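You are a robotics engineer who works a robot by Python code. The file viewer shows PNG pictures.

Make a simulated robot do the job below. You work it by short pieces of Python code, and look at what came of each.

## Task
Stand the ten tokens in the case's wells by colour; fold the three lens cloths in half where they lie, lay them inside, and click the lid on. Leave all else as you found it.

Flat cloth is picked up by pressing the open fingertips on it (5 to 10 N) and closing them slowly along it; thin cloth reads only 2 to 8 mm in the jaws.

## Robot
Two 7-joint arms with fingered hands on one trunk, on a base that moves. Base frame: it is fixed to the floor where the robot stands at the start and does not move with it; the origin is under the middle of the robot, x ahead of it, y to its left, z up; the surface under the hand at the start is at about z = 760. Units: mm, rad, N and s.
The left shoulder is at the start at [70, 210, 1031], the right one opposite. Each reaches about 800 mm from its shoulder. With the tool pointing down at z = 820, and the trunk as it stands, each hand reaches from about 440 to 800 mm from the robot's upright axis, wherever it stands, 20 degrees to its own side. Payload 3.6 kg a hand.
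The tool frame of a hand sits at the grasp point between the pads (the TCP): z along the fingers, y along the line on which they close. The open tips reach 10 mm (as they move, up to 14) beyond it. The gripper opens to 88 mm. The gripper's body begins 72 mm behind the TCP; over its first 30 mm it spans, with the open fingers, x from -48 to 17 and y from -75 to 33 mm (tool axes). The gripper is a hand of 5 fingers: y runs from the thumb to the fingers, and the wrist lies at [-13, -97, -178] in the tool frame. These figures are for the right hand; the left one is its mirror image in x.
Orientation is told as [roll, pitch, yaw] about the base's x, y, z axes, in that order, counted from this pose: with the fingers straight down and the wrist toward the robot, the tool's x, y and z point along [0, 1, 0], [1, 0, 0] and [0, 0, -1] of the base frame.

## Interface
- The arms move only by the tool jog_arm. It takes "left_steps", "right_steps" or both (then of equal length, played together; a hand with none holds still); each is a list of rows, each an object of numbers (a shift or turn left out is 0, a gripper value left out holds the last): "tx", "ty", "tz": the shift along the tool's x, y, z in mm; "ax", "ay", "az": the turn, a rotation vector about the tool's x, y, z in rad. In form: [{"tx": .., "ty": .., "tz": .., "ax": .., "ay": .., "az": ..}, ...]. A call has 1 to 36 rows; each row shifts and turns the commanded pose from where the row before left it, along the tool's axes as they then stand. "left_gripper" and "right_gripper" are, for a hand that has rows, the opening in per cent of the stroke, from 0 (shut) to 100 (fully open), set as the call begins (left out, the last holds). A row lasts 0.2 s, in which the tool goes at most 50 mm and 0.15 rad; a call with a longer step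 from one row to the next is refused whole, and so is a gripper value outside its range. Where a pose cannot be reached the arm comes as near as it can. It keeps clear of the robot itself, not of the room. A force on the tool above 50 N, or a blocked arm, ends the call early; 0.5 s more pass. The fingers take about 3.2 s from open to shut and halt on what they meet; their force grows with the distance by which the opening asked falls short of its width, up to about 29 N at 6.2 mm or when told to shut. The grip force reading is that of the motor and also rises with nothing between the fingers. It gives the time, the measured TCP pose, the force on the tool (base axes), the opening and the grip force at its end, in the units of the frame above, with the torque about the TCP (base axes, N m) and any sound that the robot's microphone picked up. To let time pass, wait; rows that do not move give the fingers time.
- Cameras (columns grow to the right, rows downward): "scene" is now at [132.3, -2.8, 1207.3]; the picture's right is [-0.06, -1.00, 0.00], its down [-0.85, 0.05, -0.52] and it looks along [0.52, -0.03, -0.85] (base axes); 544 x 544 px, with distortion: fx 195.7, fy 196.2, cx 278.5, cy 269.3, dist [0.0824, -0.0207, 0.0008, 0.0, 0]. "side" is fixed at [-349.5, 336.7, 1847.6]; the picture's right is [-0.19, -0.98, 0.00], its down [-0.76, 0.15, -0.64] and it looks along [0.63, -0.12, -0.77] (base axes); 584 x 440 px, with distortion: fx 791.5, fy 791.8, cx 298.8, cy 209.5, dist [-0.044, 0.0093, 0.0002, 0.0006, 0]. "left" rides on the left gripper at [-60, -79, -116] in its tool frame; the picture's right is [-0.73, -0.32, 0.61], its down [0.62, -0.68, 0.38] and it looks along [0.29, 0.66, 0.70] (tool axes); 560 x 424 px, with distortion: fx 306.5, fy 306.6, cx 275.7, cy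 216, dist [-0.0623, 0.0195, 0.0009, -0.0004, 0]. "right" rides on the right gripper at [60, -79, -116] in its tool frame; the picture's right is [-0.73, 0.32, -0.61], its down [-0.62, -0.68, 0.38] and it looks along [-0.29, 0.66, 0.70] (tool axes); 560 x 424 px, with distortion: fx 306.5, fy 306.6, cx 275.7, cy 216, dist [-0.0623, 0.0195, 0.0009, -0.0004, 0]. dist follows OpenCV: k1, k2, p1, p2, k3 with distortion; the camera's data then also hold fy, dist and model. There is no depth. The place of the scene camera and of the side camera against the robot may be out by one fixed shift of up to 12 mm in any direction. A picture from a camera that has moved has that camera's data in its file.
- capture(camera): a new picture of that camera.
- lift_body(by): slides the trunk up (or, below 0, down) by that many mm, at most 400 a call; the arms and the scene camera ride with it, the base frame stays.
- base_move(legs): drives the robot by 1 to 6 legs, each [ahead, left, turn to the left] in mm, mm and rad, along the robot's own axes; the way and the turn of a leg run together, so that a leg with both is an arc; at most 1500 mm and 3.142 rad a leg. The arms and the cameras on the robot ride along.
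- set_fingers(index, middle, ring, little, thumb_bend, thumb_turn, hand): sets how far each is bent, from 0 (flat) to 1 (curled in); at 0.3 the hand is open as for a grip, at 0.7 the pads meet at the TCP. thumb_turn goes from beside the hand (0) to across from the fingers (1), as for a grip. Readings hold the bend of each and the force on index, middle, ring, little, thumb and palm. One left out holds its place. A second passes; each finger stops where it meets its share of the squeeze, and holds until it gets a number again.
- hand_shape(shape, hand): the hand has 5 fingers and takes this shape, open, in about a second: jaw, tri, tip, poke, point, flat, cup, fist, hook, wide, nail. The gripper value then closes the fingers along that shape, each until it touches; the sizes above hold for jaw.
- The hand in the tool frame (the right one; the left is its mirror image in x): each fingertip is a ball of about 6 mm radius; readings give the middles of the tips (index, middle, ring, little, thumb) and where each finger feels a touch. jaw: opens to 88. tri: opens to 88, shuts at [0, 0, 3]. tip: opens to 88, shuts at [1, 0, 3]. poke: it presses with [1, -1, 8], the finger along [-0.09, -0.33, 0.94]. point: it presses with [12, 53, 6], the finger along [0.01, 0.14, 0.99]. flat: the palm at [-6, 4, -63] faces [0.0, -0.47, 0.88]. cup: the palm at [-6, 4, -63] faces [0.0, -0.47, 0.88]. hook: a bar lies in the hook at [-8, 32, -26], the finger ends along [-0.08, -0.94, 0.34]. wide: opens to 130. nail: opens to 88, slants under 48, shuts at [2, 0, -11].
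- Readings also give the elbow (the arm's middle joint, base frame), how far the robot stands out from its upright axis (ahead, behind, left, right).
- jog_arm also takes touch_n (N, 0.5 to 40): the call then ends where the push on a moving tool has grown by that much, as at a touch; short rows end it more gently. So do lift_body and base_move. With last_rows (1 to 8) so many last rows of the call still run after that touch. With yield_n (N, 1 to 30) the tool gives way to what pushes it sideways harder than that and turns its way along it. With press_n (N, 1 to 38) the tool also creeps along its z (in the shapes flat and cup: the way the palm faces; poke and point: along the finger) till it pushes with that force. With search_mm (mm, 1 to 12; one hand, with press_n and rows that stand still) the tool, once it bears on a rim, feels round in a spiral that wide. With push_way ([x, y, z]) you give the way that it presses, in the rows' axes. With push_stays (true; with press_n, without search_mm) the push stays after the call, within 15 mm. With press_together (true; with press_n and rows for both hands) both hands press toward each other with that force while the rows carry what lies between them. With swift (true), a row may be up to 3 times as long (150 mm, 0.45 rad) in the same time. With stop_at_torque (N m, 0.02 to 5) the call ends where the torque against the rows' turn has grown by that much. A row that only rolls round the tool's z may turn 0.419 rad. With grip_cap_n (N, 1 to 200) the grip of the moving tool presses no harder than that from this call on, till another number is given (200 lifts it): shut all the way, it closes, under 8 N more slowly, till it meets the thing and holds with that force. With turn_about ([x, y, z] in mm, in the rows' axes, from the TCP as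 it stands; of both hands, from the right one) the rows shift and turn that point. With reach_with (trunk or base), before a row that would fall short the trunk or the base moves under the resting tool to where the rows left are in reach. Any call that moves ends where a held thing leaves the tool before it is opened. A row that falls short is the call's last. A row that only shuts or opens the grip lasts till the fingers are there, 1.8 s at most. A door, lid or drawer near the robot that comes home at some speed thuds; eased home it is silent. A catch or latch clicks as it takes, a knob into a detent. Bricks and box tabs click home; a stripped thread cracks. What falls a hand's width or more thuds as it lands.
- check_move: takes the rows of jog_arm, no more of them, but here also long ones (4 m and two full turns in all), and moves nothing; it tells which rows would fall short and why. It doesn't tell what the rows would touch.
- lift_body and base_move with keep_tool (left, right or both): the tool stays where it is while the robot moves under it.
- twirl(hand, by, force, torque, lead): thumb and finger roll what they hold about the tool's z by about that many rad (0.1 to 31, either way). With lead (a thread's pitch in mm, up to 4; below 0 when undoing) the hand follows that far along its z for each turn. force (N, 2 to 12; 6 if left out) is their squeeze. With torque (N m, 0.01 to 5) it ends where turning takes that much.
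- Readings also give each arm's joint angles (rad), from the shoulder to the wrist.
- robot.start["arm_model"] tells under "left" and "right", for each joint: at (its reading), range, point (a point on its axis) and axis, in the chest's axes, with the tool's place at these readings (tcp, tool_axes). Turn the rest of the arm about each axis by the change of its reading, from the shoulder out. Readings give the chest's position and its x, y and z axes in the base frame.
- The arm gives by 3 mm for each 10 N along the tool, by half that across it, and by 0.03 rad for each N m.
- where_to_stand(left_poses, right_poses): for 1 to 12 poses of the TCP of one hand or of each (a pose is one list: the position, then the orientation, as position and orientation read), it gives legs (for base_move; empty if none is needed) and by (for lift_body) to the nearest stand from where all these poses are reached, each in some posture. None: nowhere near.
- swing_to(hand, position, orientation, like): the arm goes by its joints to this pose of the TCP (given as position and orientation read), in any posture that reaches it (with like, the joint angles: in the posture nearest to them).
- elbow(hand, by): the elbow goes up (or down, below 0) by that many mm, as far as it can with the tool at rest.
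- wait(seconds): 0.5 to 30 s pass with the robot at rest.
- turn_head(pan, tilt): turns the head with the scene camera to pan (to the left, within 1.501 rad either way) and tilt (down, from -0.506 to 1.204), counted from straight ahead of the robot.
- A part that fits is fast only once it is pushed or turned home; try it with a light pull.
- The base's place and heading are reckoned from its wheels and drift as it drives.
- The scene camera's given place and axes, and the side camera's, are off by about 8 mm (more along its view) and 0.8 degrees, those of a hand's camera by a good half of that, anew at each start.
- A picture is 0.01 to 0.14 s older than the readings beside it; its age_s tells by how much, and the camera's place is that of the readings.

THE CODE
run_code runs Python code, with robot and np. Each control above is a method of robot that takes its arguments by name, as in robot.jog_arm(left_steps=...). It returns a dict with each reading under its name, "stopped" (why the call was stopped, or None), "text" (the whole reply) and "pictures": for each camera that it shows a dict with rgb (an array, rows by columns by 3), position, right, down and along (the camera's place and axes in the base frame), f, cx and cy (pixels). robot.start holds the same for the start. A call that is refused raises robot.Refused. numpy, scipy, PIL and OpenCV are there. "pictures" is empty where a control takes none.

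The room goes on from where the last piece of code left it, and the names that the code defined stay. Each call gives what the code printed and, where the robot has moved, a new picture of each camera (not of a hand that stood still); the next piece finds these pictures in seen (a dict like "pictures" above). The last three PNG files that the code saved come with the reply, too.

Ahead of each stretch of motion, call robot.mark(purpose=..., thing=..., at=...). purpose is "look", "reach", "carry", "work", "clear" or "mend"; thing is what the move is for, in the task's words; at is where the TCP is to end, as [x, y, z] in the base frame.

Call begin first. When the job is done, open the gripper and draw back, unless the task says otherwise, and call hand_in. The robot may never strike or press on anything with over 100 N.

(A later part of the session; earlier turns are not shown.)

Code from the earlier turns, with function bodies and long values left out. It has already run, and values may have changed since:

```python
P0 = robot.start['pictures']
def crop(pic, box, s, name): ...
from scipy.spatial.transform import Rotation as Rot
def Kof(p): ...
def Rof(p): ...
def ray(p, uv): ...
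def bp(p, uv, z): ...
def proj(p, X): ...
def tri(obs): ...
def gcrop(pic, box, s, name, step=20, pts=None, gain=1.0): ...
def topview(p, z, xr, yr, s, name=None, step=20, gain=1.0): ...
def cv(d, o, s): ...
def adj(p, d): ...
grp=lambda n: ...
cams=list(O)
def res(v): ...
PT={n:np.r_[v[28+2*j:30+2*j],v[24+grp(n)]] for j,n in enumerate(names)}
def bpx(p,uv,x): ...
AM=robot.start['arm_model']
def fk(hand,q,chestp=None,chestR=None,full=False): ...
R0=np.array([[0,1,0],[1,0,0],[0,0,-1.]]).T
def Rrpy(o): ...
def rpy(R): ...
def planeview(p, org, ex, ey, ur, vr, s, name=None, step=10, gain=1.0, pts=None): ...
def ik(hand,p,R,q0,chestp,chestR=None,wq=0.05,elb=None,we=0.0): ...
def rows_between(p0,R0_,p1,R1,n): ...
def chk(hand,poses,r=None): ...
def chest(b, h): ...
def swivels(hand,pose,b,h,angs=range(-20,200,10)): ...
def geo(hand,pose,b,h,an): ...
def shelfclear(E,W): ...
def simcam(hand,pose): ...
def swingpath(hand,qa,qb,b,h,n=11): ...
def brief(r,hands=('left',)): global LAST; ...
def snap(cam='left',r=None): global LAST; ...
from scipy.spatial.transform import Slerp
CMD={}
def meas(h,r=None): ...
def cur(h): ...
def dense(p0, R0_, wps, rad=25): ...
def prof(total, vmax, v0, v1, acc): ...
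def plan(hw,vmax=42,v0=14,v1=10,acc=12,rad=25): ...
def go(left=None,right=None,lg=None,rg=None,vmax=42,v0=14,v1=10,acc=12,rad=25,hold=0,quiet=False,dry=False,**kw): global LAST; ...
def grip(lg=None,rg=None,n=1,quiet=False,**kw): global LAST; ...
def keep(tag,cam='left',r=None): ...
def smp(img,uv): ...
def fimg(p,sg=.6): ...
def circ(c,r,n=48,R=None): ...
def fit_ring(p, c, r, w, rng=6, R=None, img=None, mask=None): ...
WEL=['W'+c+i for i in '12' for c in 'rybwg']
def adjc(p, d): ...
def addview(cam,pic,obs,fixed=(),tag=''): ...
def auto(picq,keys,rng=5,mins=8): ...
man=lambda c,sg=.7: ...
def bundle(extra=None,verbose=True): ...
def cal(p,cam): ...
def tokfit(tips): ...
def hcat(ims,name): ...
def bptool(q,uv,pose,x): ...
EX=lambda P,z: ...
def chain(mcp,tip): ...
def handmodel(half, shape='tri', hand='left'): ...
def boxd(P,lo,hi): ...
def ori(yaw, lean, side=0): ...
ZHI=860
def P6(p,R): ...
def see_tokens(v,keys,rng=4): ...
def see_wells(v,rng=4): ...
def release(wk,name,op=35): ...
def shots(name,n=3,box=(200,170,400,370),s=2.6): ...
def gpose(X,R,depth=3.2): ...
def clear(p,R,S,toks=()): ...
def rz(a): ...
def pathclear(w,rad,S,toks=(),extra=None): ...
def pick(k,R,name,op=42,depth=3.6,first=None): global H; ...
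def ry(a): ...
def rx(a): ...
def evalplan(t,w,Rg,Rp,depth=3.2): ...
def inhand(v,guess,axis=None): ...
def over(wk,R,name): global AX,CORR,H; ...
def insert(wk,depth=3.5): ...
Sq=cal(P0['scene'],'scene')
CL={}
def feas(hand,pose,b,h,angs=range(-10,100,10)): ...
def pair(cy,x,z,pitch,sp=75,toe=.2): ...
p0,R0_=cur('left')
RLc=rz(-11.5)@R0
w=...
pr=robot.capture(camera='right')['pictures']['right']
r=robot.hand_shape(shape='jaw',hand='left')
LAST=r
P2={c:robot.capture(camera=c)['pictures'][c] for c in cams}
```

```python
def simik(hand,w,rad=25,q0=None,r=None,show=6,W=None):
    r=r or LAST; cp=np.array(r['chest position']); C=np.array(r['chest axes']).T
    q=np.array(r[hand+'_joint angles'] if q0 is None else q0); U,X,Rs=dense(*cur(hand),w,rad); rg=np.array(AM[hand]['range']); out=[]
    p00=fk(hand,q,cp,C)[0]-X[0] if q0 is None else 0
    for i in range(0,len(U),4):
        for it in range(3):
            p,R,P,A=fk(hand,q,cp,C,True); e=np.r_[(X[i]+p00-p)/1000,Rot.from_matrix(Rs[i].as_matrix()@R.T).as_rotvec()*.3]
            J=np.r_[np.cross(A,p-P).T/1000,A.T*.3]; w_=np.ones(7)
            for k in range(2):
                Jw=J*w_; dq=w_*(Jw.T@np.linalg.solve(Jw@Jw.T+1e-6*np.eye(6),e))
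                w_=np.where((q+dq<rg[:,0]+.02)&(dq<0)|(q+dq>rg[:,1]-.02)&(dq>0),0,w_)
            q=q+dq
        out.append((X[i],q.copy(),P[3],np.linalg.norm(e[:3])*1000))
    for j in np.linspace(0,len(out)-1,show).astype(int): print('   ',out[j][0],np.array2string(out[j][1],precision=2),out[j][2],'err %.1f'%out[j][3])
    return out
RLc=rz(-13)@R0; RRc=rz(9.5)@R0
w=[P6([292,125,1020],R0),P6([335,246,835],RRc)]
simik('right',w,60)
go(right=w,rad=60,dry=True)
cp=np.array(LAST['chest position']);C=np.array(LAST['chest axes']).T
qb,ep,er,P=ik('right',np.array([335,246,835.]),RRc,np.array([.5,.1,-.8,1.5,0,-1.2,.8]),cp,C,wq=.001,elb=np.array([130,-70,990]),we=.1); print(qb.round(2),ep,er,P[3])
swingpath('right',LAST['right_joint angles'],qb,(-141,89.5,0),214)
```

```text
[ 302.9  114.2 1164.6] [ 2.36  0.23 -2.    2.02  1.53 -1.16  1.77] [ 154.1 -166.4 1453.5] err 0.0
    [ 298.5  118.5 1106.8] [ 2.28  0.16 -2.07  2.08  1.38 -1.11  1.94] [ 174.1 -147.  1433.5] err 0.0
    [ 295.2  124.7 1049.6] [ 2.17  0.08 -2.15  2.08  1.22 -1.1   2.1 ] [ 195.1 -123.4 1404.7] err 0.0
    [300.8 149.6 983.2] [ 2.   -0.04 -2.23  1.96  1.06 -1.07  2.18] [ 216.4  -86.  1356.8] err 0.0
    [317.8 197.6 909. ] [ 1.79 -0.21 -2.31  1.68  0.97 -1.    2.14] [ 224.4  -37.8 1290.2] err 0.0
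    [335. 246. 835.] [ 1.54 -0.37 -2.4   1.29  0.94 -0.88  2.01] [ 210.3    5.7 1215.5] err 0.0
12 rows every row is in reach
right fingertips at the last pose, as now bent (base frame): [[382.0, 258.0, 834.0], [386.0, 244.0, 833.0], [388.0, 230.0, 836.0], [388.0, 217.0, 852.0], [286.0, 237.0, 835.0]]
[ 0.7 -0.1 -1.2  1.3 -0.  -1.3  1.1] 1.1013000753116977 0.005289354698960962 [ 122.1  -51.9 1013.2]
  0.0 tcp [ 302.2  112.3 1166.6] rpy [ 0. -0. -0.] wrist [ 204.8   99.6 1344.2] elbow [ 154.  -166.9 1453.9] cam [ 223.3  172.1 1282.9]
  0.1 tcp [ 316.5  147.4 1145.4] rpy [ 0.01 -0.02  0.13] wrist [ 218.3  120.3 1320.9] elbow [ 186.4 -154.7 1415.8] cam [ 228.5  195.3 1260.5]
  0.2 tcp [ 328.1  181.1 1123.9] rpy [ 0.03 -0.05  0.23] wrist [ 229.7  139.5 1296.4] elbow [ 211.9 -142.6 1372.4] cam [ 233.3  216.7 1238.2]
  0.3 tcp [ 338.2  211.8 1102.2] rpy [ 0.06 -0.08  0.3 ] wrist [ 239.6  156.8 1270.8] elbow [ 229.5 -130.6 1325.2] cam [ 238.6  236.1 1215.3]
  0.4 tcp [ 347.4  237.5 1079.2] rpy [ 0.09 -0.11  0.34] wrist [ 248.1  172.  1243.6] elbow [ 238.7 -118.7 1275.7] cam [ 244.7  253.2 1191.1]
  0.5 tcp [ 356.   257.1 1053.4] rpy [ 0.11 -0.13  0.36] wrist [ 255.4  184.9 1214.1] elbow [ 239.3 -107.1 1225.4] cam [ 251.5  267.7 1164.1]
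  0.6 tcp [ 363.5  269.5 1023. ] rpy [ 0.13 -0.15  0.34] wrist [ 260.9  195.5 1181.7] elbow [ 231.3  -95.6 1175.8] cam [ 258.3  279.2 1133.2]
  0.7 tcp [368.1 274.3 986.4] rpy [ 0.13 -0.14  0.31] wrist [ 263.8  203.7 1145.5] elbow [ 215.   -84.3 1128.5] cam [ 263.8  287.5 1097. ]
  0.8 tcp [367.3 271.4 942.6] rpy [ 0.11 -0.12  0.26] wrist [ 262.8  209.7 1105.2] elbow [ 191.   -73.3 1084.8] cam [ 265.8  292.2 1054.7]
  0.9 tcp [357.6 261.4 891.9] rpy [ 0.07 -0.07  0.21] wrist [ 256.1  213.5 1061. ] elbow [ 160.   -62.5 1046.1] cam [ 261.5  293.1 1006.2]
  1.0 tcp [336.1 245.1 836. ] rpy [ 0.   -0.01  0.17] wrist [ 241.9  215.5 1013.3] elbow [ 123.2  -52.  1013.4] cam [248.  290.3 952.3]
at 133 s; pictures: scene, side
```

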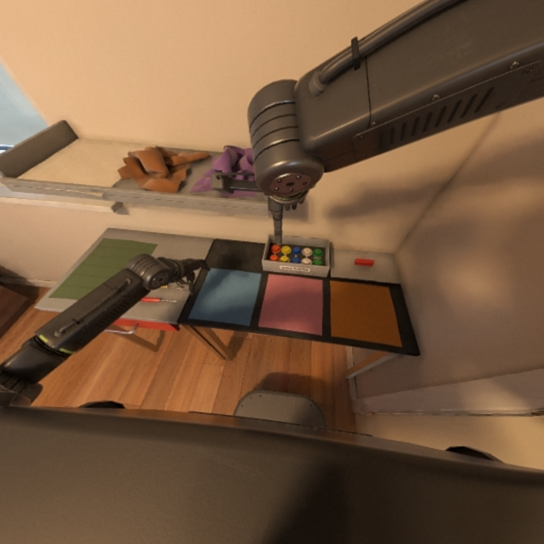

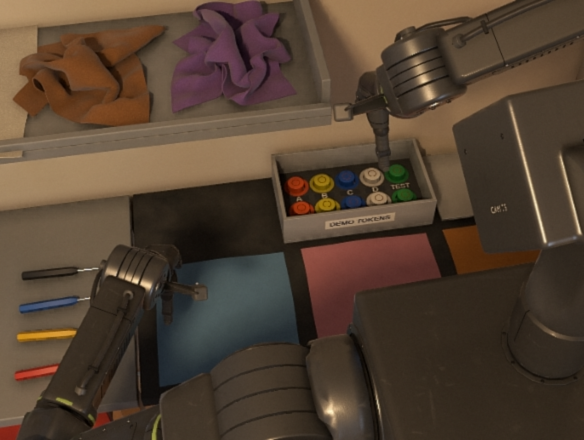

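```python
CB=np.array([338.3,320.5]); CYAW=-2.2
def pairp(c,x,z,pitch=0,sp=80,toe=4,yaw=CYAW,dl=(0,0,0),dr=(0,0,0),roll=0):
    # c: point on the cloth's middle; x: offset along the cloth's own x
    Z=rz(yaw); o=np.r_[c,0]
    L=o+Z@np.array([x,sp,z])+dl; R=o+Z@np.array([x,-sp,z])+dr
    return P6(L,Z@ry(pitch)@rx(-roll)@rz(-toe)@R0),P6(R,Z@ry(pitch)@rx(-roll)@rz(toe)@R0)
l,r_=pairp(CB,0,840)
robot.mark(purpose='reach', thing='blue lens cloth', at=r_[:3])
pl_,Rl_=cur('left')
r=go(left=[P6((pl_+np.array(l[:3]))/2,rz(-9)@R0),l],right=[P6([292,125,1020],R0),r_],lg=56,rg=56,rad=60)
r=robot.elbow(hand='right',by=-215); brief(r,('left','right')); CMD.clear()
```

```text
t 136.8 stopped=None
 left p [341.5, 400.8, 840.1] o [-0.002, -0.002, -0.112] F [0.3, 0.2, 0.2] T [-0.04, 0.05, -0.03] w 49.7 gf 0.0 ff [0.0, 0.0, 0.0, 0.0, 0.0, 0.1]
   q [0.065, 0.873, -0.347, 1.855, 0.592, -0.948, 0.407] elb [-29.0, 527.0, 1043.0]
 right p [335.5, 239.3, 841.1] o [-0.004, -0.005, 0.028] F [0.1, 0.1, 0.4] T [-0.05, 0.04, -0.01] w 49.7 gf 0.1 ff [0.0, 0.0, 0.0, 0.0, 0.0, 0.1]
   q [1.19, -0.154, -1.895, 1.292, 0.574, -1.281, 1.754] elb [205.0, -48.0, 1126.0]
  left joints allow a turn about the tool's z of: [2.793, -0.698] | right joints allow a turn about the tool's z of: [0.524, -1.047]
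t 137.9 stopped=None
 left p [341.5, 400.8, 840.0] o [-0.002, -0.002, -0.112] F [0.2, 0.2, 0.2] T [-0.03, 0.02, -0.04] w 49.7 gf 0.0 ff [0.0, 0.1, 0.0, 0.0, 0.1, 0.0]
   q [0.065, 0.873, -0.347, 1.855, 0.593, -0.951, 0.408] elb [-29.0, 527.0, 1042.0]
 right p [335.4, 239.3, 841.5] o [-0.004, 0.0, 0.03] F [0.0, -0.2, 0.6] T [-0.02, 0.04, 0.0] w 49.7 gf 0.1 ff [0.1, 0.1, 0.0, 0.1, 0.0, 0.1]
   q [0.873, -0.113, -1.489, 1.293, 0.218, -1.412, 1.429] elb [164.0, -59.0, 1052.0]
  right hand out of reach, approached as far as the arm can: row 1
at 138 s; pictures: scene, right, left, side
```

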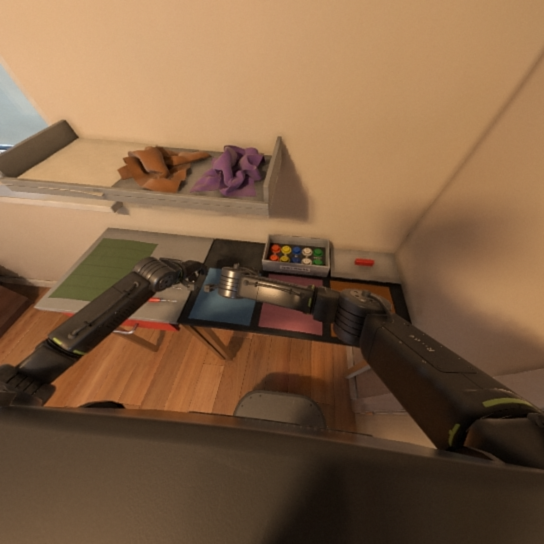

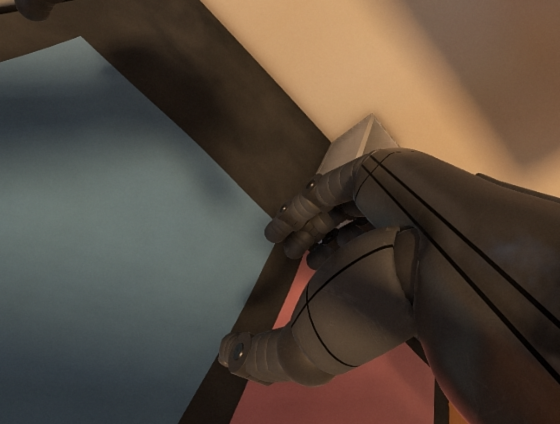

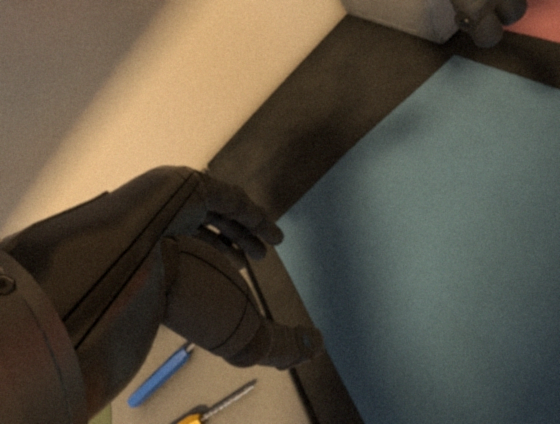

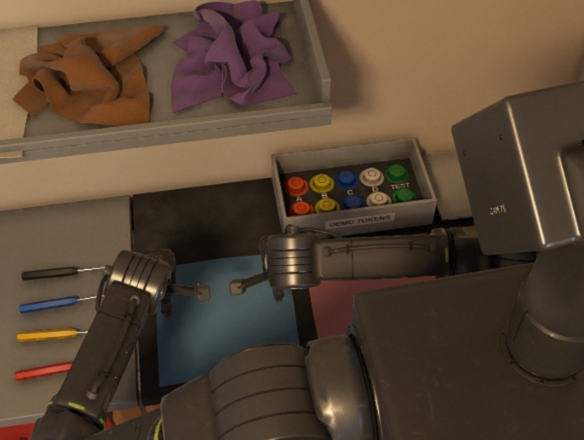

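```python
def pw(c,pts,**kw):
    L=[];R=[]
    for p in pts:
        l,r_=pairp(c,*p,**kw); L.append(l); R.append(r_)
    return dict(left=L,right=R)
FOLD=[(8,825,4),(45,868,12),(15,850,18),(-25,808,26),(-52,786,30)]
go(**pw(CB,[(0,772,0)]+FOLD+[(-95,796,30),(-95,840,20)]),dry=True)
simik('right',pw(CB,[(0,772,0)]+FOLD+[(-95,796,30),(-95,840,20)])['right'],show=10)
```

```text
12 rows right hand would fall short: row 9, 10, 11, 12 (row 9: the arm would meet the robot's body; short by 31.0 mm and 0.017 rad; the last pose is in reach with the trunk moved by -350.0 mm; with reach_with the robot looks for a place from which the rows are in reach)
left fingertips at the last pose, as now bent (base frame): [[276.0, 395.0, 848.0], [278.0, 409.0, 847.0], [278.0, 423.0, 851.0], [277.0, 436.0, 863.0], [218.0, 407.0, 827.0]]
right fingertips at the last pose, as now bent (base frame): [[270.0, 250.0, 846.0], [269.0, 236.0, 847.0], [270.0, 222.0, 850.0], [268.0, 209.0, 861.0], [212.0, 243.0, 826.0]]
    [335.4 239.3 841.5] [ 0.88 -0.11 -1.49  1.29  0.22 -1.41  1.43] [ 164.5  -58.2 1052.8] err 0.0
    [335.7 240.3 785.9] [ 0.81 -0.16 -1.54  1.1   0.17 -1.25  1.46] [ 148.3  -44.8 1039.2] err 0.0
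    [342.  240.3 811.9] [ 0.84 -0.14 -1.54  1.19  0.14 -1.32  1.48] [ 155.6  -51.6 1044.8] err 0.0
    [367.2 239.3 853. ] [ 0.9  -0.12 -1.53  1.25  0.09 -1.37  1.48] [ 168.6  -56.2 1058.7] err 0.0
    [364.  239.5 858.3] [ 1.02 -0.12 -1.74  1.3   0.13 -1.39  1.69] [ 185.7  -55.5 1083.2] err 0.0
    [332.6 240.7 831.5] [ 1.27 -0.32 -2.28  1.31  0.4  -1.39  2.2 ] [ 197.5   -3.6 1142.9] err 0.0
    [301.7 241.8 801.2] [ 1.18 -0.38 -2.41  1.22  0.32 -1.39  2.31] [ 179.2   10.7 1117.5] err 14.7
    [273.2 242.9 789.5] [ 1.06 -0.38 -2.41  1.15  0.21 -1.39  2.29] [ 163.2   10.8 1090.3] err 32.1
    [243.7 244.1 803.1] [ 1.18 -0.38 -2.44  1.32  0.31 -1.39  2.36] [ 179.7   10.2 1117.9] err 41.2
    [240.3 244.2 840. ] [ 1.43 -0.38 -2.37  1.58  0.56 -1.39  2.41] [ 202.8   11.4 1184. ] err 23.6
at 138 s; pictures: scene, side
```

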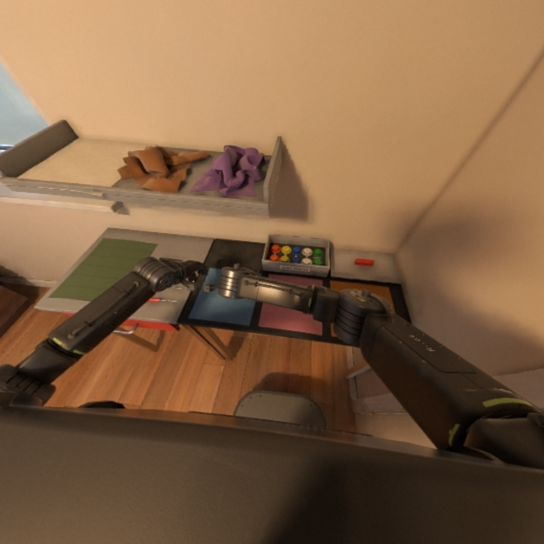

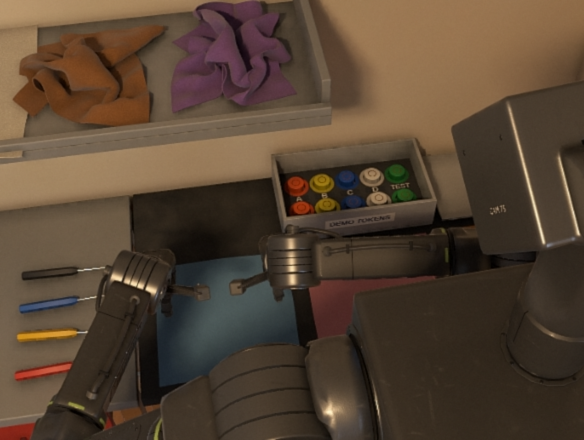

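```python
def ikfast(hand,p,R,q,cp,C,n=25,E=None):
    rg=np.array(AM[hand]['range']); q=np.array(q,float)
    for it in range(n):
        pp,RR_,P,A=fk(hand,q,cp,C,True); e=np.r_[(p-pp)/1000,Rot.from_matrix(R@RR_.T).as_rotvec()*.3]
        J=np.r_[np.cross(A,pp-P).T/1000,A.T*.3]
        if E is not None:
            Je=np.cross(A,P[3]-P).T/1000; Je[:,3:]=0; J=np.r_[J,Je*.3]; e=np.r_[e,(E-P[3])/1000*.3]
        dq=np.linalg.solve(J.T@J+1e-5*np.eye(7),J.T@e); q=q+dq*min(1,.4/np.abs(dq).max())
        if np.abs(dq).max()<2e-3: break
    return q,np.linalg.norm(e[:3])*1000,P
def options(hand,pose,b,h,angs=range(0,81,20)):
    cp,C=chest(b,h); p=np.array(pose[:3],float); R=Rrpy(pose[3:]); o=[]; q=np.array([.3,.3,-.5,1.5,0,-1.1,.4])
    for an in angs:
        g=geo(hand,pose,b,h,an)
        if g is None: return []
        q,err,P=ikfast(hand,p,R,q,cp,C,E=g[1])
        if err<3: o.append((an,q.copy(),P[3]))
    return o
def summ(hand,pose,b,h):
    o=options(hand,pose,b,h)
    if not o: return 'FAR'
    ok=[x for x in o if abs(x[1][5])<1.37 and x[1][1]>-.15 and x[1][3]<2.45 and x[2][1]>-245]
    return ('sw%d..%d'%(ok[0][0],ok[-1][0]) if ok else 'NO')+' q6 %.2f'%min(abs(x[1][5]) for x in o if x[2][1]>-245 or x[0]==0)
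CP=np.array([330.8,72.]); CO=np.array([322.5,-177.])
KEY=[(0,772,0),(45,868,8),(-52,786,15),(-90,800,15),(-60,772,0),(-40,900,10)]
for nm,c,stands in [('blue',CB,[((-150,200,0),215),((-150,260,0),215),((-150,260,0),260)]),('pink',CP,[((-150,90,0),215),((-150,200,0),215),((-150,90,0),260)]),('orange',CO,[((-150,60,0),215),((-190,50,0),215),((-170,40,-.2),215),((-150,60,0),260),((-200,60,-.3),230)])]:
    for b,h in stands:
        print(nm,b,h)
        print('    L',[summ('left',pairp(c,*k)[0],b,h) for k in KEY]); print('    R',[summ('right',pairp(c,*k)[1],b,h) for k in KEY])
```

```text
blue (-150, 200, 0) 215
    L ['sw0..80 q6 0.83', 'sw0..80 q6 0.92', 'sw0..80 q6 0.70', 'sw0..80 q6 0.71', 'sw0..80 q6 0.89', 'sw0..80 q6 1.06']
    R ['sw0..80 q6 1.13', 'sw20..80 q6 1.24', 'sw0..40 q6 1.06', 'sw0..20 q6 1.16', 'sw0..80 q6 1.21', 'NO q6 1.42']
blue (-150, 260, 0) 215
    L ['sw0..80 q6 0.93', 'sw0..80 q6 1.03', 'sw0..80 q6 0.73', 'sw0..80 q6 0.75', 'sw0..80 q6 1.02', 'sw0..80 q6 1.23']
    R ['sw0..80 q6 1.12', 'sw0..80 q6 1.23', 'sw0..60 q6 0.97', 'sw0..20 q6 1.07', 'sw0..80 q6 1.17', 'NO q6 1.39']
blue (-150, 260, 0) 260
    L ['sw0..80 q6 0.83', 'sw0..80 q6 0.94', 'sw0..80 q6 0.58', 'sw0..80 q6 0.60', 'sw0..80 q6 0.91', 'sw0..80 q6 1.11']
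    R ['sw0..80 q6 0.97', 'sw0..80 q6 1.09', 'sw0..80 q6 0.85', 'sw0..40 q6 0.95', 'sw0..80 q6 1.03', 'sw0..20 q6 1.25']
pink (-150, 90, 0) 215
    L ['sw0..80 q6 1.05', 'sw0..80 q6 1.16', 'sw0..80 q6 0.83', 'sw0..60 q6 0.88', 'sw0..80 q6 1.10', 'sw0..0 q6 1.32']
    R ['sw0..40 q6 1.09', 'sw0..40 q6 1.21', 'sw0..20 q6 0.83', 'sw0..20 q6 0.89', 'sw0..20 q6 1.11', 'sw0..0 q6 1.32']
pink (-150, 200, 0) 215
    L ['sw0..80 q6 1.10', 'sw20..80 q6 1.21', 'sw0..60 q6 0.99', 'sw0..20 q6 1.09', 'sw0..80 q6 1.18', 'NO q6 1.38']
    R ['sw0..80 q6 0.90', 'sw0..80 q6 1.00', 'sw0..80 q6 0.71', 'sw0..60 q6 0.72', 'sw0..80 q6 0.97', 'sw0..60 q6 1.20']
pink (-150, 90, 0) 260
    L ['sw0..80 q6 0.92', 'sw0..80 q6 1.05', 'sw0..80 q6 0.69', 'sw0..80 q6 0.75', 'sw0..80 q6 0.95', 'sw0..80 q6 1.16']
    R ['sw0..40 q6 0.94', 'sw0..40 q6 1.06', 'sw0..20 q6 0.70', 'sw0..20 q6 0.77', 'sw0..40 q6 0.96', 'sw0..20 q6 1.16']
orange (-150, 60, 0) 215
    L ['NO q6 1.07', 'sw60..80 q6 1.18', 'sw20..40 q6 1.08', 'sw20..20 q6 1.19', 'sw40..60 q6 1.19', 'NO q6 1.40']
    R ['sw0..20 q6 1.03', 'sw0..0 q6 1.24', 'sw0..20 q6 0.73', 'sw20..20 q6 0.78', 'sw0..20 q6 1.04', 'sw0..20 q6 1.23']
orange (-190, 50, 0) 215
    L ['NO q6 0.99', 'sw60..80 q6 1.10', 'sw20..80 q6 1.00', 'sw20..40 q6 1.11', 'sw40..80 q6 1.13', 'NO q6 1.34']
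    R ['sw0..0 q6 1.08', 'sw0..0 q6 1.19', 'sw0..20 q6 0.73', 'sw0..20 q6 0.76', 'sw0..20 q6 1.04', 'sw0..0 q6 1.32']
orange (-170, 40, -0.2) 215
    L ['sw20..80 q6 1.14', 'sw20..80 q6 1.24', 'sw0..20 q6 1.11', 'sw0..0 q6 1.21', 'sw0..80 q6 1.23', 'NO q6 1.44']
    R ['sw0..0 q6 1.06', 'sw0..0 q6 1.16', 'sw0..0 q6 0.81', 'sw0..20 q6 0.75', 'sw0..0 q6 1.10', 'sw0..0 q6 1.30']
orange (-150, 60, 0) 260
    L ['NO q6 0.91', 'NO q6 1.05', 'sw40..40 q6 0.97', 'sw20..40 q6 1.08', 'NO q6 1.05', 'NO q6 1.29']
    R ['sw0..20 q6 0.89', 'sw0..20 q6 1.00', 'sw0..20 q6 0.60', 'sw20..20 q6 0.65', 'sw0..20 q6 0.90', 'sw0..20 q6 1.08']
orange (-200, 60, -0.3) 230
    L ['sw20..80 q6 1.06', 'sw20..80 q6 1.18', 'sw0..40 q6 1.05', 'sw0..20 q6 1.16', 'sw0..80 q6 1.17', 'NO q6 1.38']
    R ['sw0..0 q6 0.93', 'sw0..0 q6 1.03', 'sw0..20 q6 0.66', 'sw0..20 q6 0.72', 'sw0..0 q6 1.02', 'sw0..0 q6 1.21']
at 138 s; pictures: none, as the robot has not moved
```

```python
robot.mark(purpose='reach', thing='blue lens cloth', at=pairp(CB,0,772)[1][:3])
r=robot.base_move(legs=[[-8,175,0]],keep_tool='both'); brief(r,('left','right'))
r=robot.lift_body(by=45,keep_tool='both'); brief(r,('left','right')); print(r['robot x, y, heading'],r['chest position']); CMD.clear()
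FOLD=[(8,825,3),(45,868,8),(15,850,11),(-25,808,14),(-52,784,16)]
go(**pw(CB,[(0,772,0)]+FOLD+[(-95,790,16),(-95,840,10)]),dry=True)
def tv2(name,xr,yr,z=762.5,s=2.6,cs=('left','right'),gain=1.4):
    ps={c:robot.capture(camera=c)['pictures'][c] for c in cs}
    hcat([topview(cal(ps[c],c),z,xr,yr,s,None,20,gain) for c in cs],name); return ps
ps=tv2('a.png',(190,480),(170,460))
```

```text
t 142.1 stopped=None
 left p [341.2, 400.2, 840.3] o [-0.002, -0.002, -0.112] F [0.3, 0.6, 0.7] T [-0.08, 0.08, -0.07] w 49.7 gf 0.1 ff [0.0, 0.0, 0.0, 0.0, 0.0, 0.1]
   q [0.229, 0.461, -0.592, 1.901, 0.169, -1.257, 0.59] elb [11.0, 596.0, 976.0]
 right p [335.5, 239.2, 841.3] o [-0.002, -0.003, 0.03] F [-0.6, 0.8, 0.9] T [-0.14, 0.01, -0.05] w 49.7 gf 0.1 ff [0.0, 0.0, 0.0, 0.0, 0.0, 0.0]
   q [0.892, 0.443, -1.504, 1.782, 0.278, -1.346, 1.424] elb [150.0, -52.0, 1065.0]
t 143.4 stopped=None
 left p [341.0, 400.3, 839.7] o [-0.002, -0.002, -0.112] F [1.1, 0.8, 0.6] T [-0.08, 0.15, -0.12] w 49.7 gf 0.1 ff [0.1, 0.1, 0.1, 0.1, 0.0, 0.0]
   q [0.195, 0.438, -0.614, 1.775, 0.124, -1.117, 0.597] elb [2.0, 588.0, 1015.0]
 right p [335.3, 239.5, 840.8] o [-0.003, -0.002, 0.03] F [-0.1, 0.2, 0.8] T [-0.06, 0.05, -0.02] w 49.7 gf 0.0 ff [0.0, 0.1, 0.0, 0.1, 0.0, 0.0]
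   q [0.834, 0.408, -1.539, 1.655, 0.208, -1.241, 1.452] elb [141.0, -42.0, 1094.0]
[-142.8, 262.5, 0.004] [-143.8, 263.8, 1289.8]
11 rows every row is in reach
left fingertips at the last pose, as now bent (base frame): [[277.0, 396.0, 843.0], [279.0, 410.0, 842.0], [280.0, 424.0, 846.0], [281.0, 437.0, 857.0], [217.0, 408.0, 832.0]]
right fingertips at the last pose, as now bent (base frame): [[271.0, 251.0, 841.0], [271.0, 237.0, 842.0], [271.0, 223.0, 846.0], [272.0, 210.0, 856.0], [210.0, 244.0, 831.0]]
at 143 s; pictures: scene, side, a.png
```

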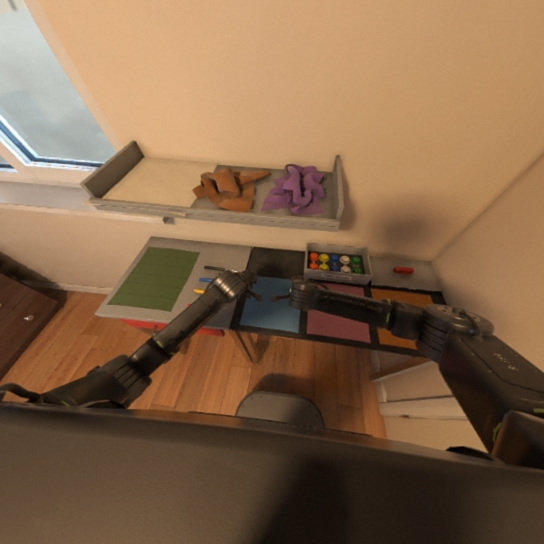

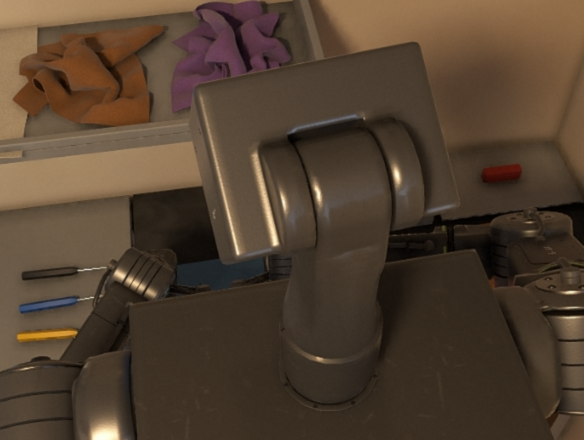

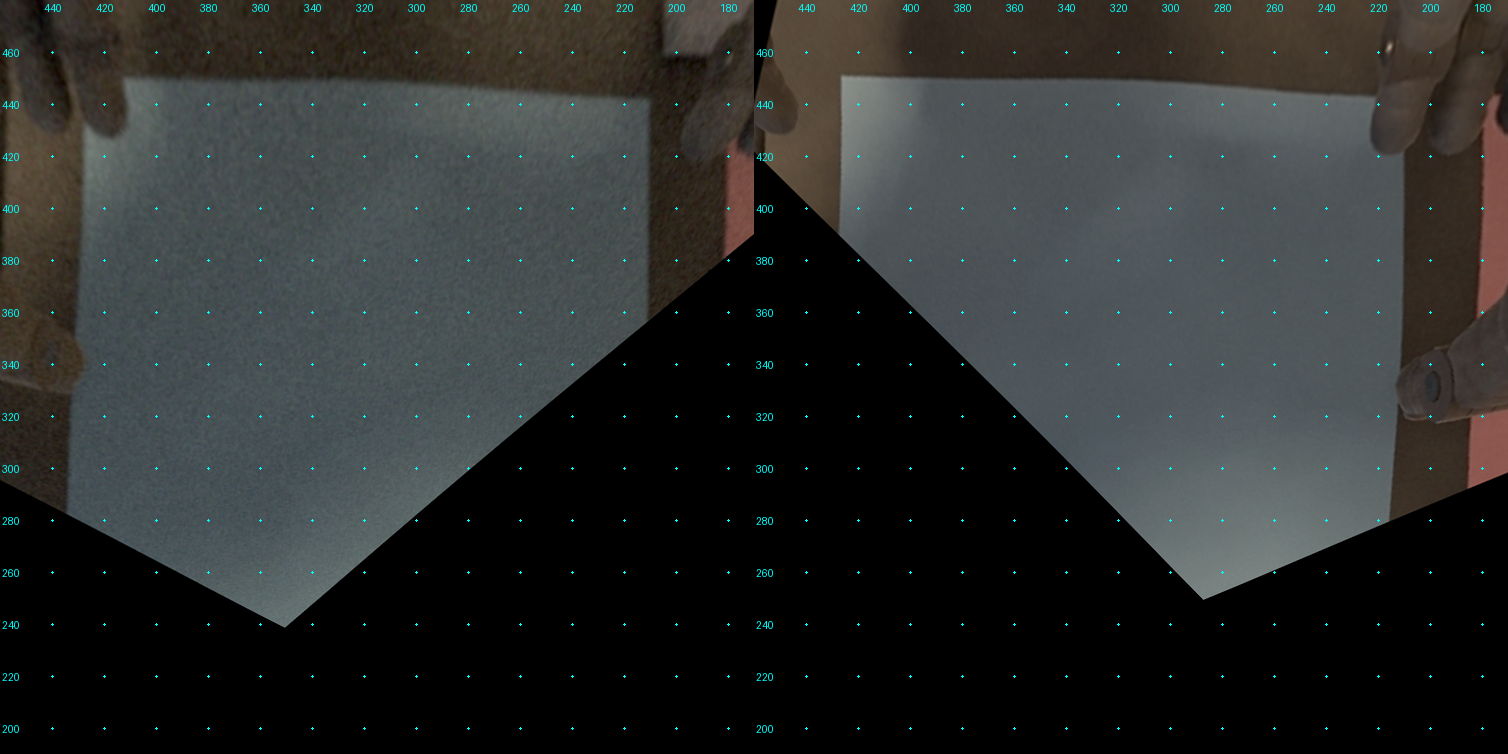

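```python
CB=np.array([338.2,321.5])
go(**pw(CB,[(0,774.5,0)]),vmax=25,v1=6,quiet=True)
r=robot.jog_arm(left_steps=[{'tx':0.}]*5,right_steps=[{'tx':0.}]*5,press_n=6); brief(r,('left','right')); CMD.clear()
for h in ('left','right'): print(r[h+'_fingertips'],r.get(h+'_touch'))
```

```text
t 147.0 stopped=None
 left p [342.1, 401.8, 770.1] o [-0.002, -0.005, -0.112] F [1.0, 1.2, 7.1] T [-0.05, 0.07, -0.07] w 50.0 gf 0.1 ff [0.0, 0.0, 0.0, 0.0, 0.0, 0.0]
   q [0.176, 0.375, -0.635, 1.531, 0.056, -0.89, 0.602] elb [-2.0, 570.0, 1007.0]
 right p [334.6, 242.1, 770.2] o [-0.002, -0.003, 0.03] F [0.8, 0.7, 4.4] T [-0.07, 0.09, 0.01] w 49.7 gf 0.0 ff [0.0, 0.0, 0.0, 0.1, 0.0, 0.0]
   q [0.749, 0.323, -1.58, 1.401, 0.108, -1.065, 1.503] elb [127.0, -16.0, 1069.0]
  left joints allow a turn about the tool's z of: [2.094, -1.047] | right joints allow a turn about the tool's z of: [0.524, -1.222]
[[-4.7, 30.8, 3.4], [9.4, 30.2, 2.7], [22.4, 30.9, -0.6], [35.4, 32.9, -11.5], [-0.2, -30.5, 2.4]] None
[[5.1, 30.9, 3.4], [-9.2, 30.8, 3.4], [-22.9, 30.9, 0.5], [-36.1, 33.0, -9.6], [0.5, -31.1, 3.2]] None
at 147 s; pictures: scene, right, left, side
```

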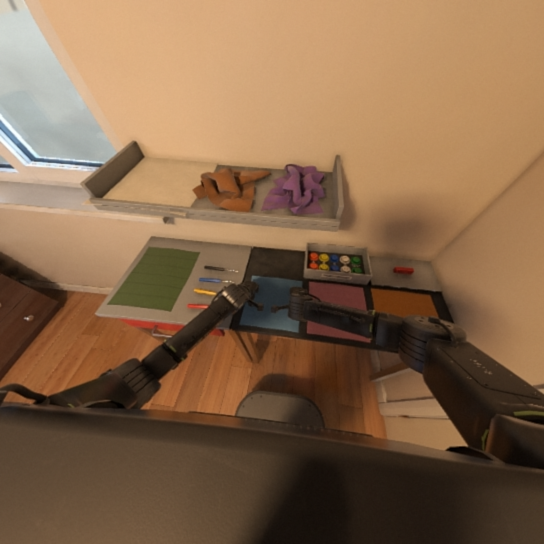

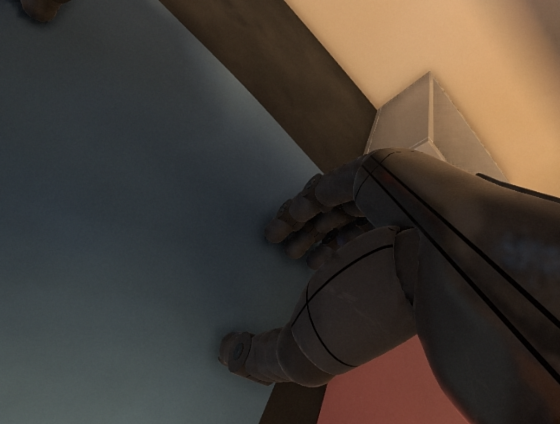

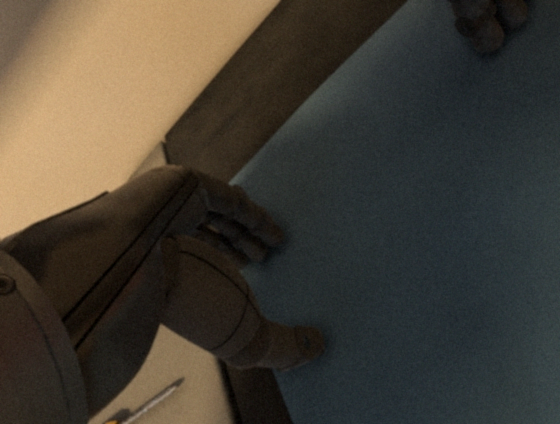

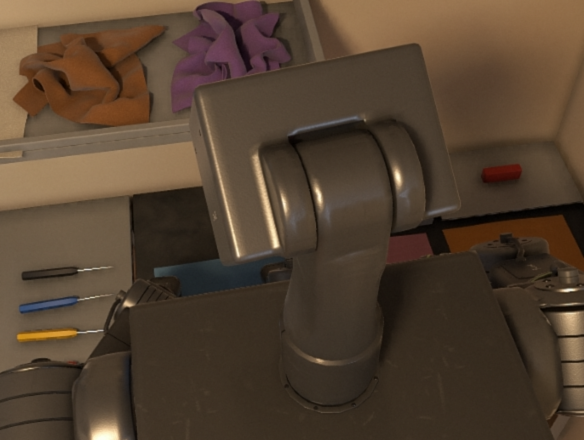

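```python
Z=lambda n:[{'tx':0.}]*n
r=robot.jog_arm(left_steps=Z(3),right_steps=Z(3),press_n=7); brief(r,('left','right'))
robot.mark(purpose='work', thing='blue lens cloth', at=[float(x) for x in r['right_position']])
r=robot.jog_arm(left_steps=Z(12),right_steps=Z(12),left_gripper=0,right_gripper=0,press_n=7,grip_cap_n=20); brief(r,('left','right'))
for h in ('left','right'): print(r[h+'_fingertips'],r.get(h+'_touch'))
def both(name,gain=1.7,s=1.4):
    ps={c:robot.capture(camera=c)['pictures'][c] for c in ('left','right')}
    hcat([gcrop(ps[c],(0,0,560,424),s,None,0,gain=gain) for c in ('left','right')],name); return ps
ps=both('a.png')
```

```text
t 148.0 stopped=None
 left p [342.1, 401.8, 770.0] o [-0.002, -0.003, -0.11] F [0.3, 2.3, 7.5] T [-0.04, 0.07, -0.03] w 50.0 gf 0.1 ff [0.1, 0.0, 0.0, 0.1, 0.0, 0.0]
   q [0.178, 0.375, -0.635, 1.529, 0.058, -0.894, 0.6] elb [-2.0, 570.0, 1007.0]
 right p [334.9, 242.3, 770.0] o [-0.002, -0.003, 0.03] F [1.0, -0.9, 7.1] T [-0.02, 0.11, 0.02] w 49.7 gf 0.1 ff [0.0, 0.0, 0.1, 0.1, 0.0, 0.0]
   q [0.747, 0.321, -1.58, 1.4, 0.108, -1.065, 1.503] elb [127.0, -16.0, 1069.0]
  left joints allow a turn about the tool's z of: [2.094, -1.047] | right joints allow a turn about the tool's z of: [0.524, -1.222]
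t 150.6 stopped=stopped in row 1 (left hand): the held thing left the tool; the commanded pose is now the measured one
 left p [341.9, 402.1, 770.2] o [-0.002, -0.005, -0.112] F [0.6, 0.3, 6.2] T [0.0, 0.06, -0.06] w 3.2 gf 0.0 ff [0.0, 0.1, 0.0, 0.0, 0.3, 0.1]
   q [0.176, 0.377, -0.634, 1.532, 0.058, -0.892, 0.6] elb [-3.0, 571.0, 1007.0]
 right p [335.3, 242.2, 770.6] o [-0.003, -0.007, 0.03] F [1.7, -0.5, 3.3] T [0.0, 0.02, 0.01] w 8.6 gf 0.0 ff [0.0, 0.1, 0.0, 0.0, 0.0, 0.1]
   q [0.747, 0.321, -1.578, 1.401, 0.105, -1.066, 1.503] elb [127.0, -16.0, 1069.0]
  left joints allow a turn about the tool's z of: [2.094, -1.047] | right joints allow a turn about the tool's z of: [0.524, -1.222] | stopped in row 1 (left hand): the held thing left the tool; the commanded pose is now the measured one
[[-5.4, 8.5, 3.2], [8.7, 7.1, 3.3], [22.8, 3.3, 0.7], [35.5, 5.0, -10.4], [-0.3, -9.5, 1.7]] None
[[6.0, 8.8, 4.0], [-8.6, 13.6, 3.1], [-22.2, 0.4, 0.2], [-36.0, 2.7, -10.1], [0.1, -11.4, 2.5]] None
at 151 s; pictures: scene, right, left, side, a.png
```

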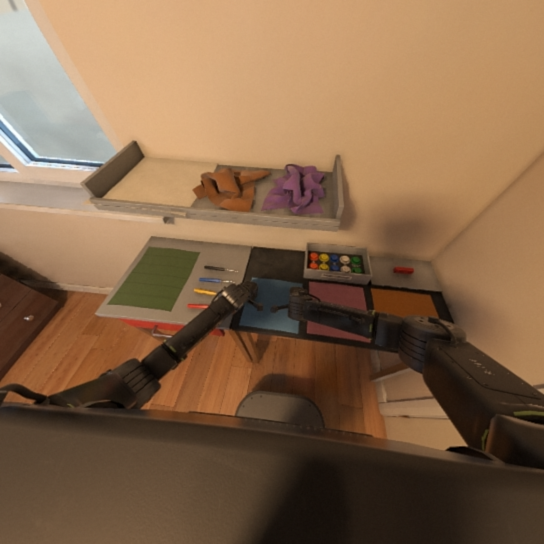

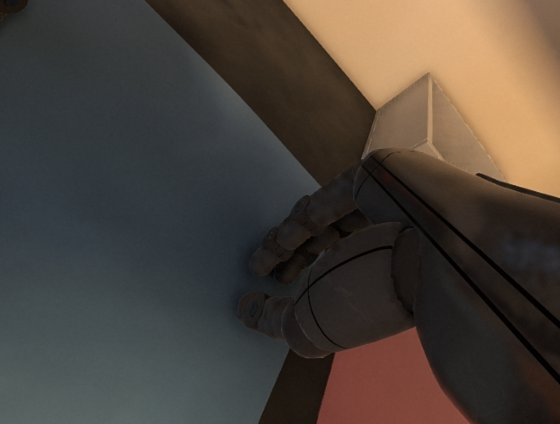

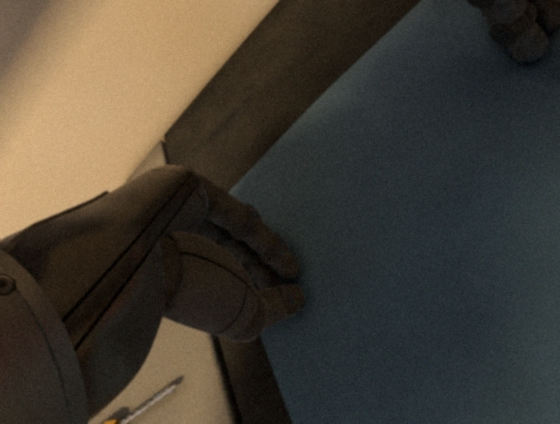

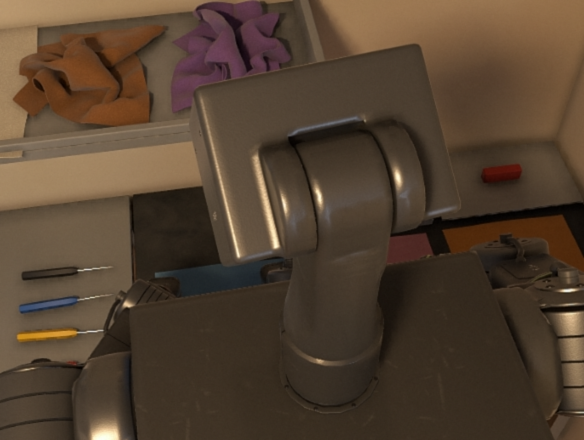

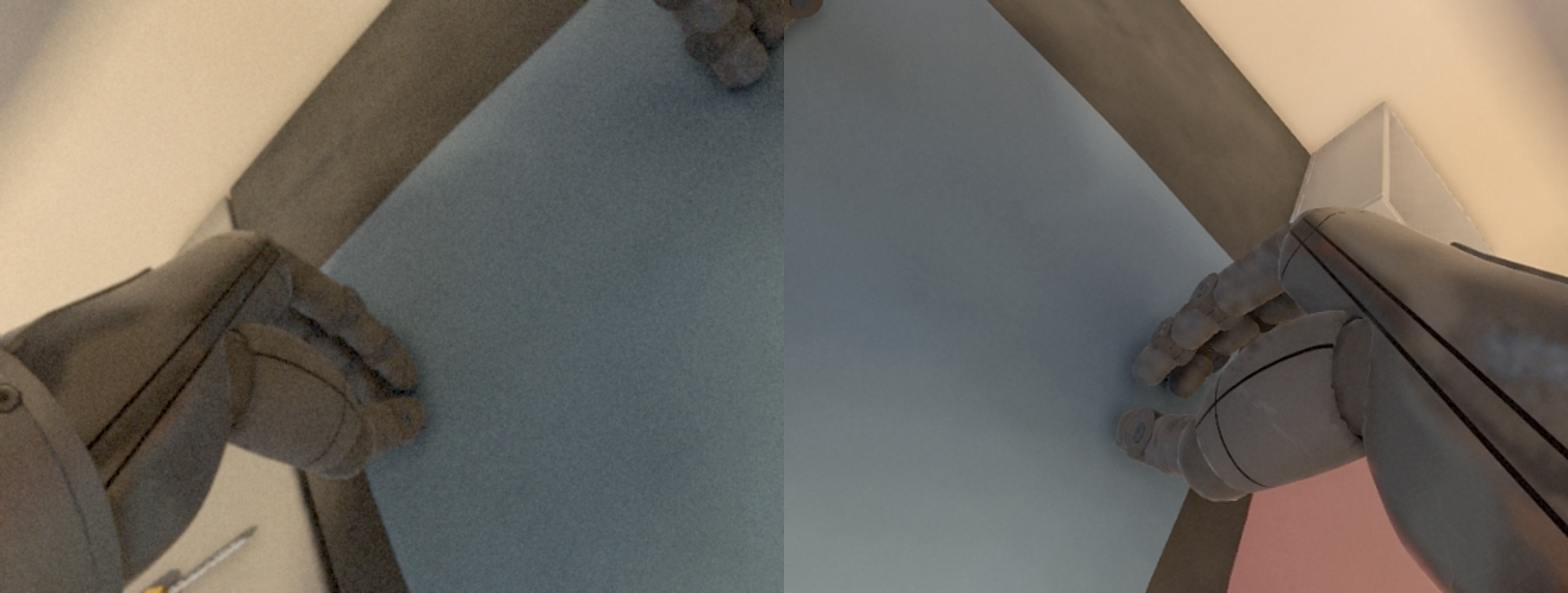

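```python
ps=tv2('a.png',(190,480),(170,460),gain=1.8)
pscene=robot.capture(camera='scene')['pictures']['scene']
gcrop(pscene,(200,240,400,360),7,'b.png',10,gain=1.6)
print(r['text'])
```

```text
time_s: 150.6
left_position: [341.9, 402.1, 770.2]
left_orientation: [-0.002, -0.005, -0.112]
left_contact_force: [0.6, 0.3, 6.2]
left_wrist_torque: [0.0, 0.06, -0.06]
left_gripper_width: 3.2
left_finger_force: 0.0
left_shape: jaw
left_bend: [0.69, 0.69, 0.71, 0.71, 0.68, 1.0]
left_finger forces: [0.0, 0.1, 0.0, 0.0, 0.3, 0.1]
left_fingertips: [[-5.4, 8.5, 3.2], [8.7, 7.1, 3.3], [22.8, 3.3, 0.7], [35.5, 5.0, -10.4], [-0.3, -9.5, 1.7]]
left_joint angles: [0.176, 0.377, -0.634, 1.532, 0.058, -0.892, 0.6]
left_elbow: [-3.0, 571.0, 1007.0]
right_position: [335.3, 242.2, 770.6]
right_orientation: [-0.003, -0.007, 0.03]
right_contact_force: [1.7, -0.5, 3.3]
right_wrist_torque: [0.0, 0.02, 0.01]
right_gripper_width: 8.6
right_finger_force: 0.0
right_shape: jaw
right_bend: [0.67, 0.63, 0.71, 0.71, 0.67, 1.0]
right_finger forces: [0.0, 0.1, 0.0, 0.0, 0.0, 0.1]
right_fingertips: [[6.0, 8.8, 4.0], [-8.6, 13.6, 3.1], [-22.2, 0.4, 0.2], [-36.0, 2.7, -10.1], [0.1, -11.4, 2.5]]
right_joint angles: [0.747, 0.321, -1.578, 1.401, 0.105, -1.066, 1.503]
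right_elbow: [127.0, -16.0, 1069.0]
left joints allow a turn about the tool's z of: [2.094, -1.047]
right joints allow a turn about the tool's z of: [0.524, -1.222]
trunk travel left (down, up): [-825.0, 115.0]
robot x, y, heading: [-143.0, 262.5, 0.004]
stands out: [530.0, 270.0, 380.0, 340.0]
chest position: [-144.9, 263.6, 1289.5]
chest axes: [[1.0, -0.0001, -0.0015], [0.0001, 1.0, 0.0], [0.0015, 0.0, 1.0]]
head pan, tilt: [0.099, 0.949]
stopped in row 1 (left hand): the held thing left the tool; the commanded pose is now the measured one
at 151 s; pictures: a.png, b.png
```

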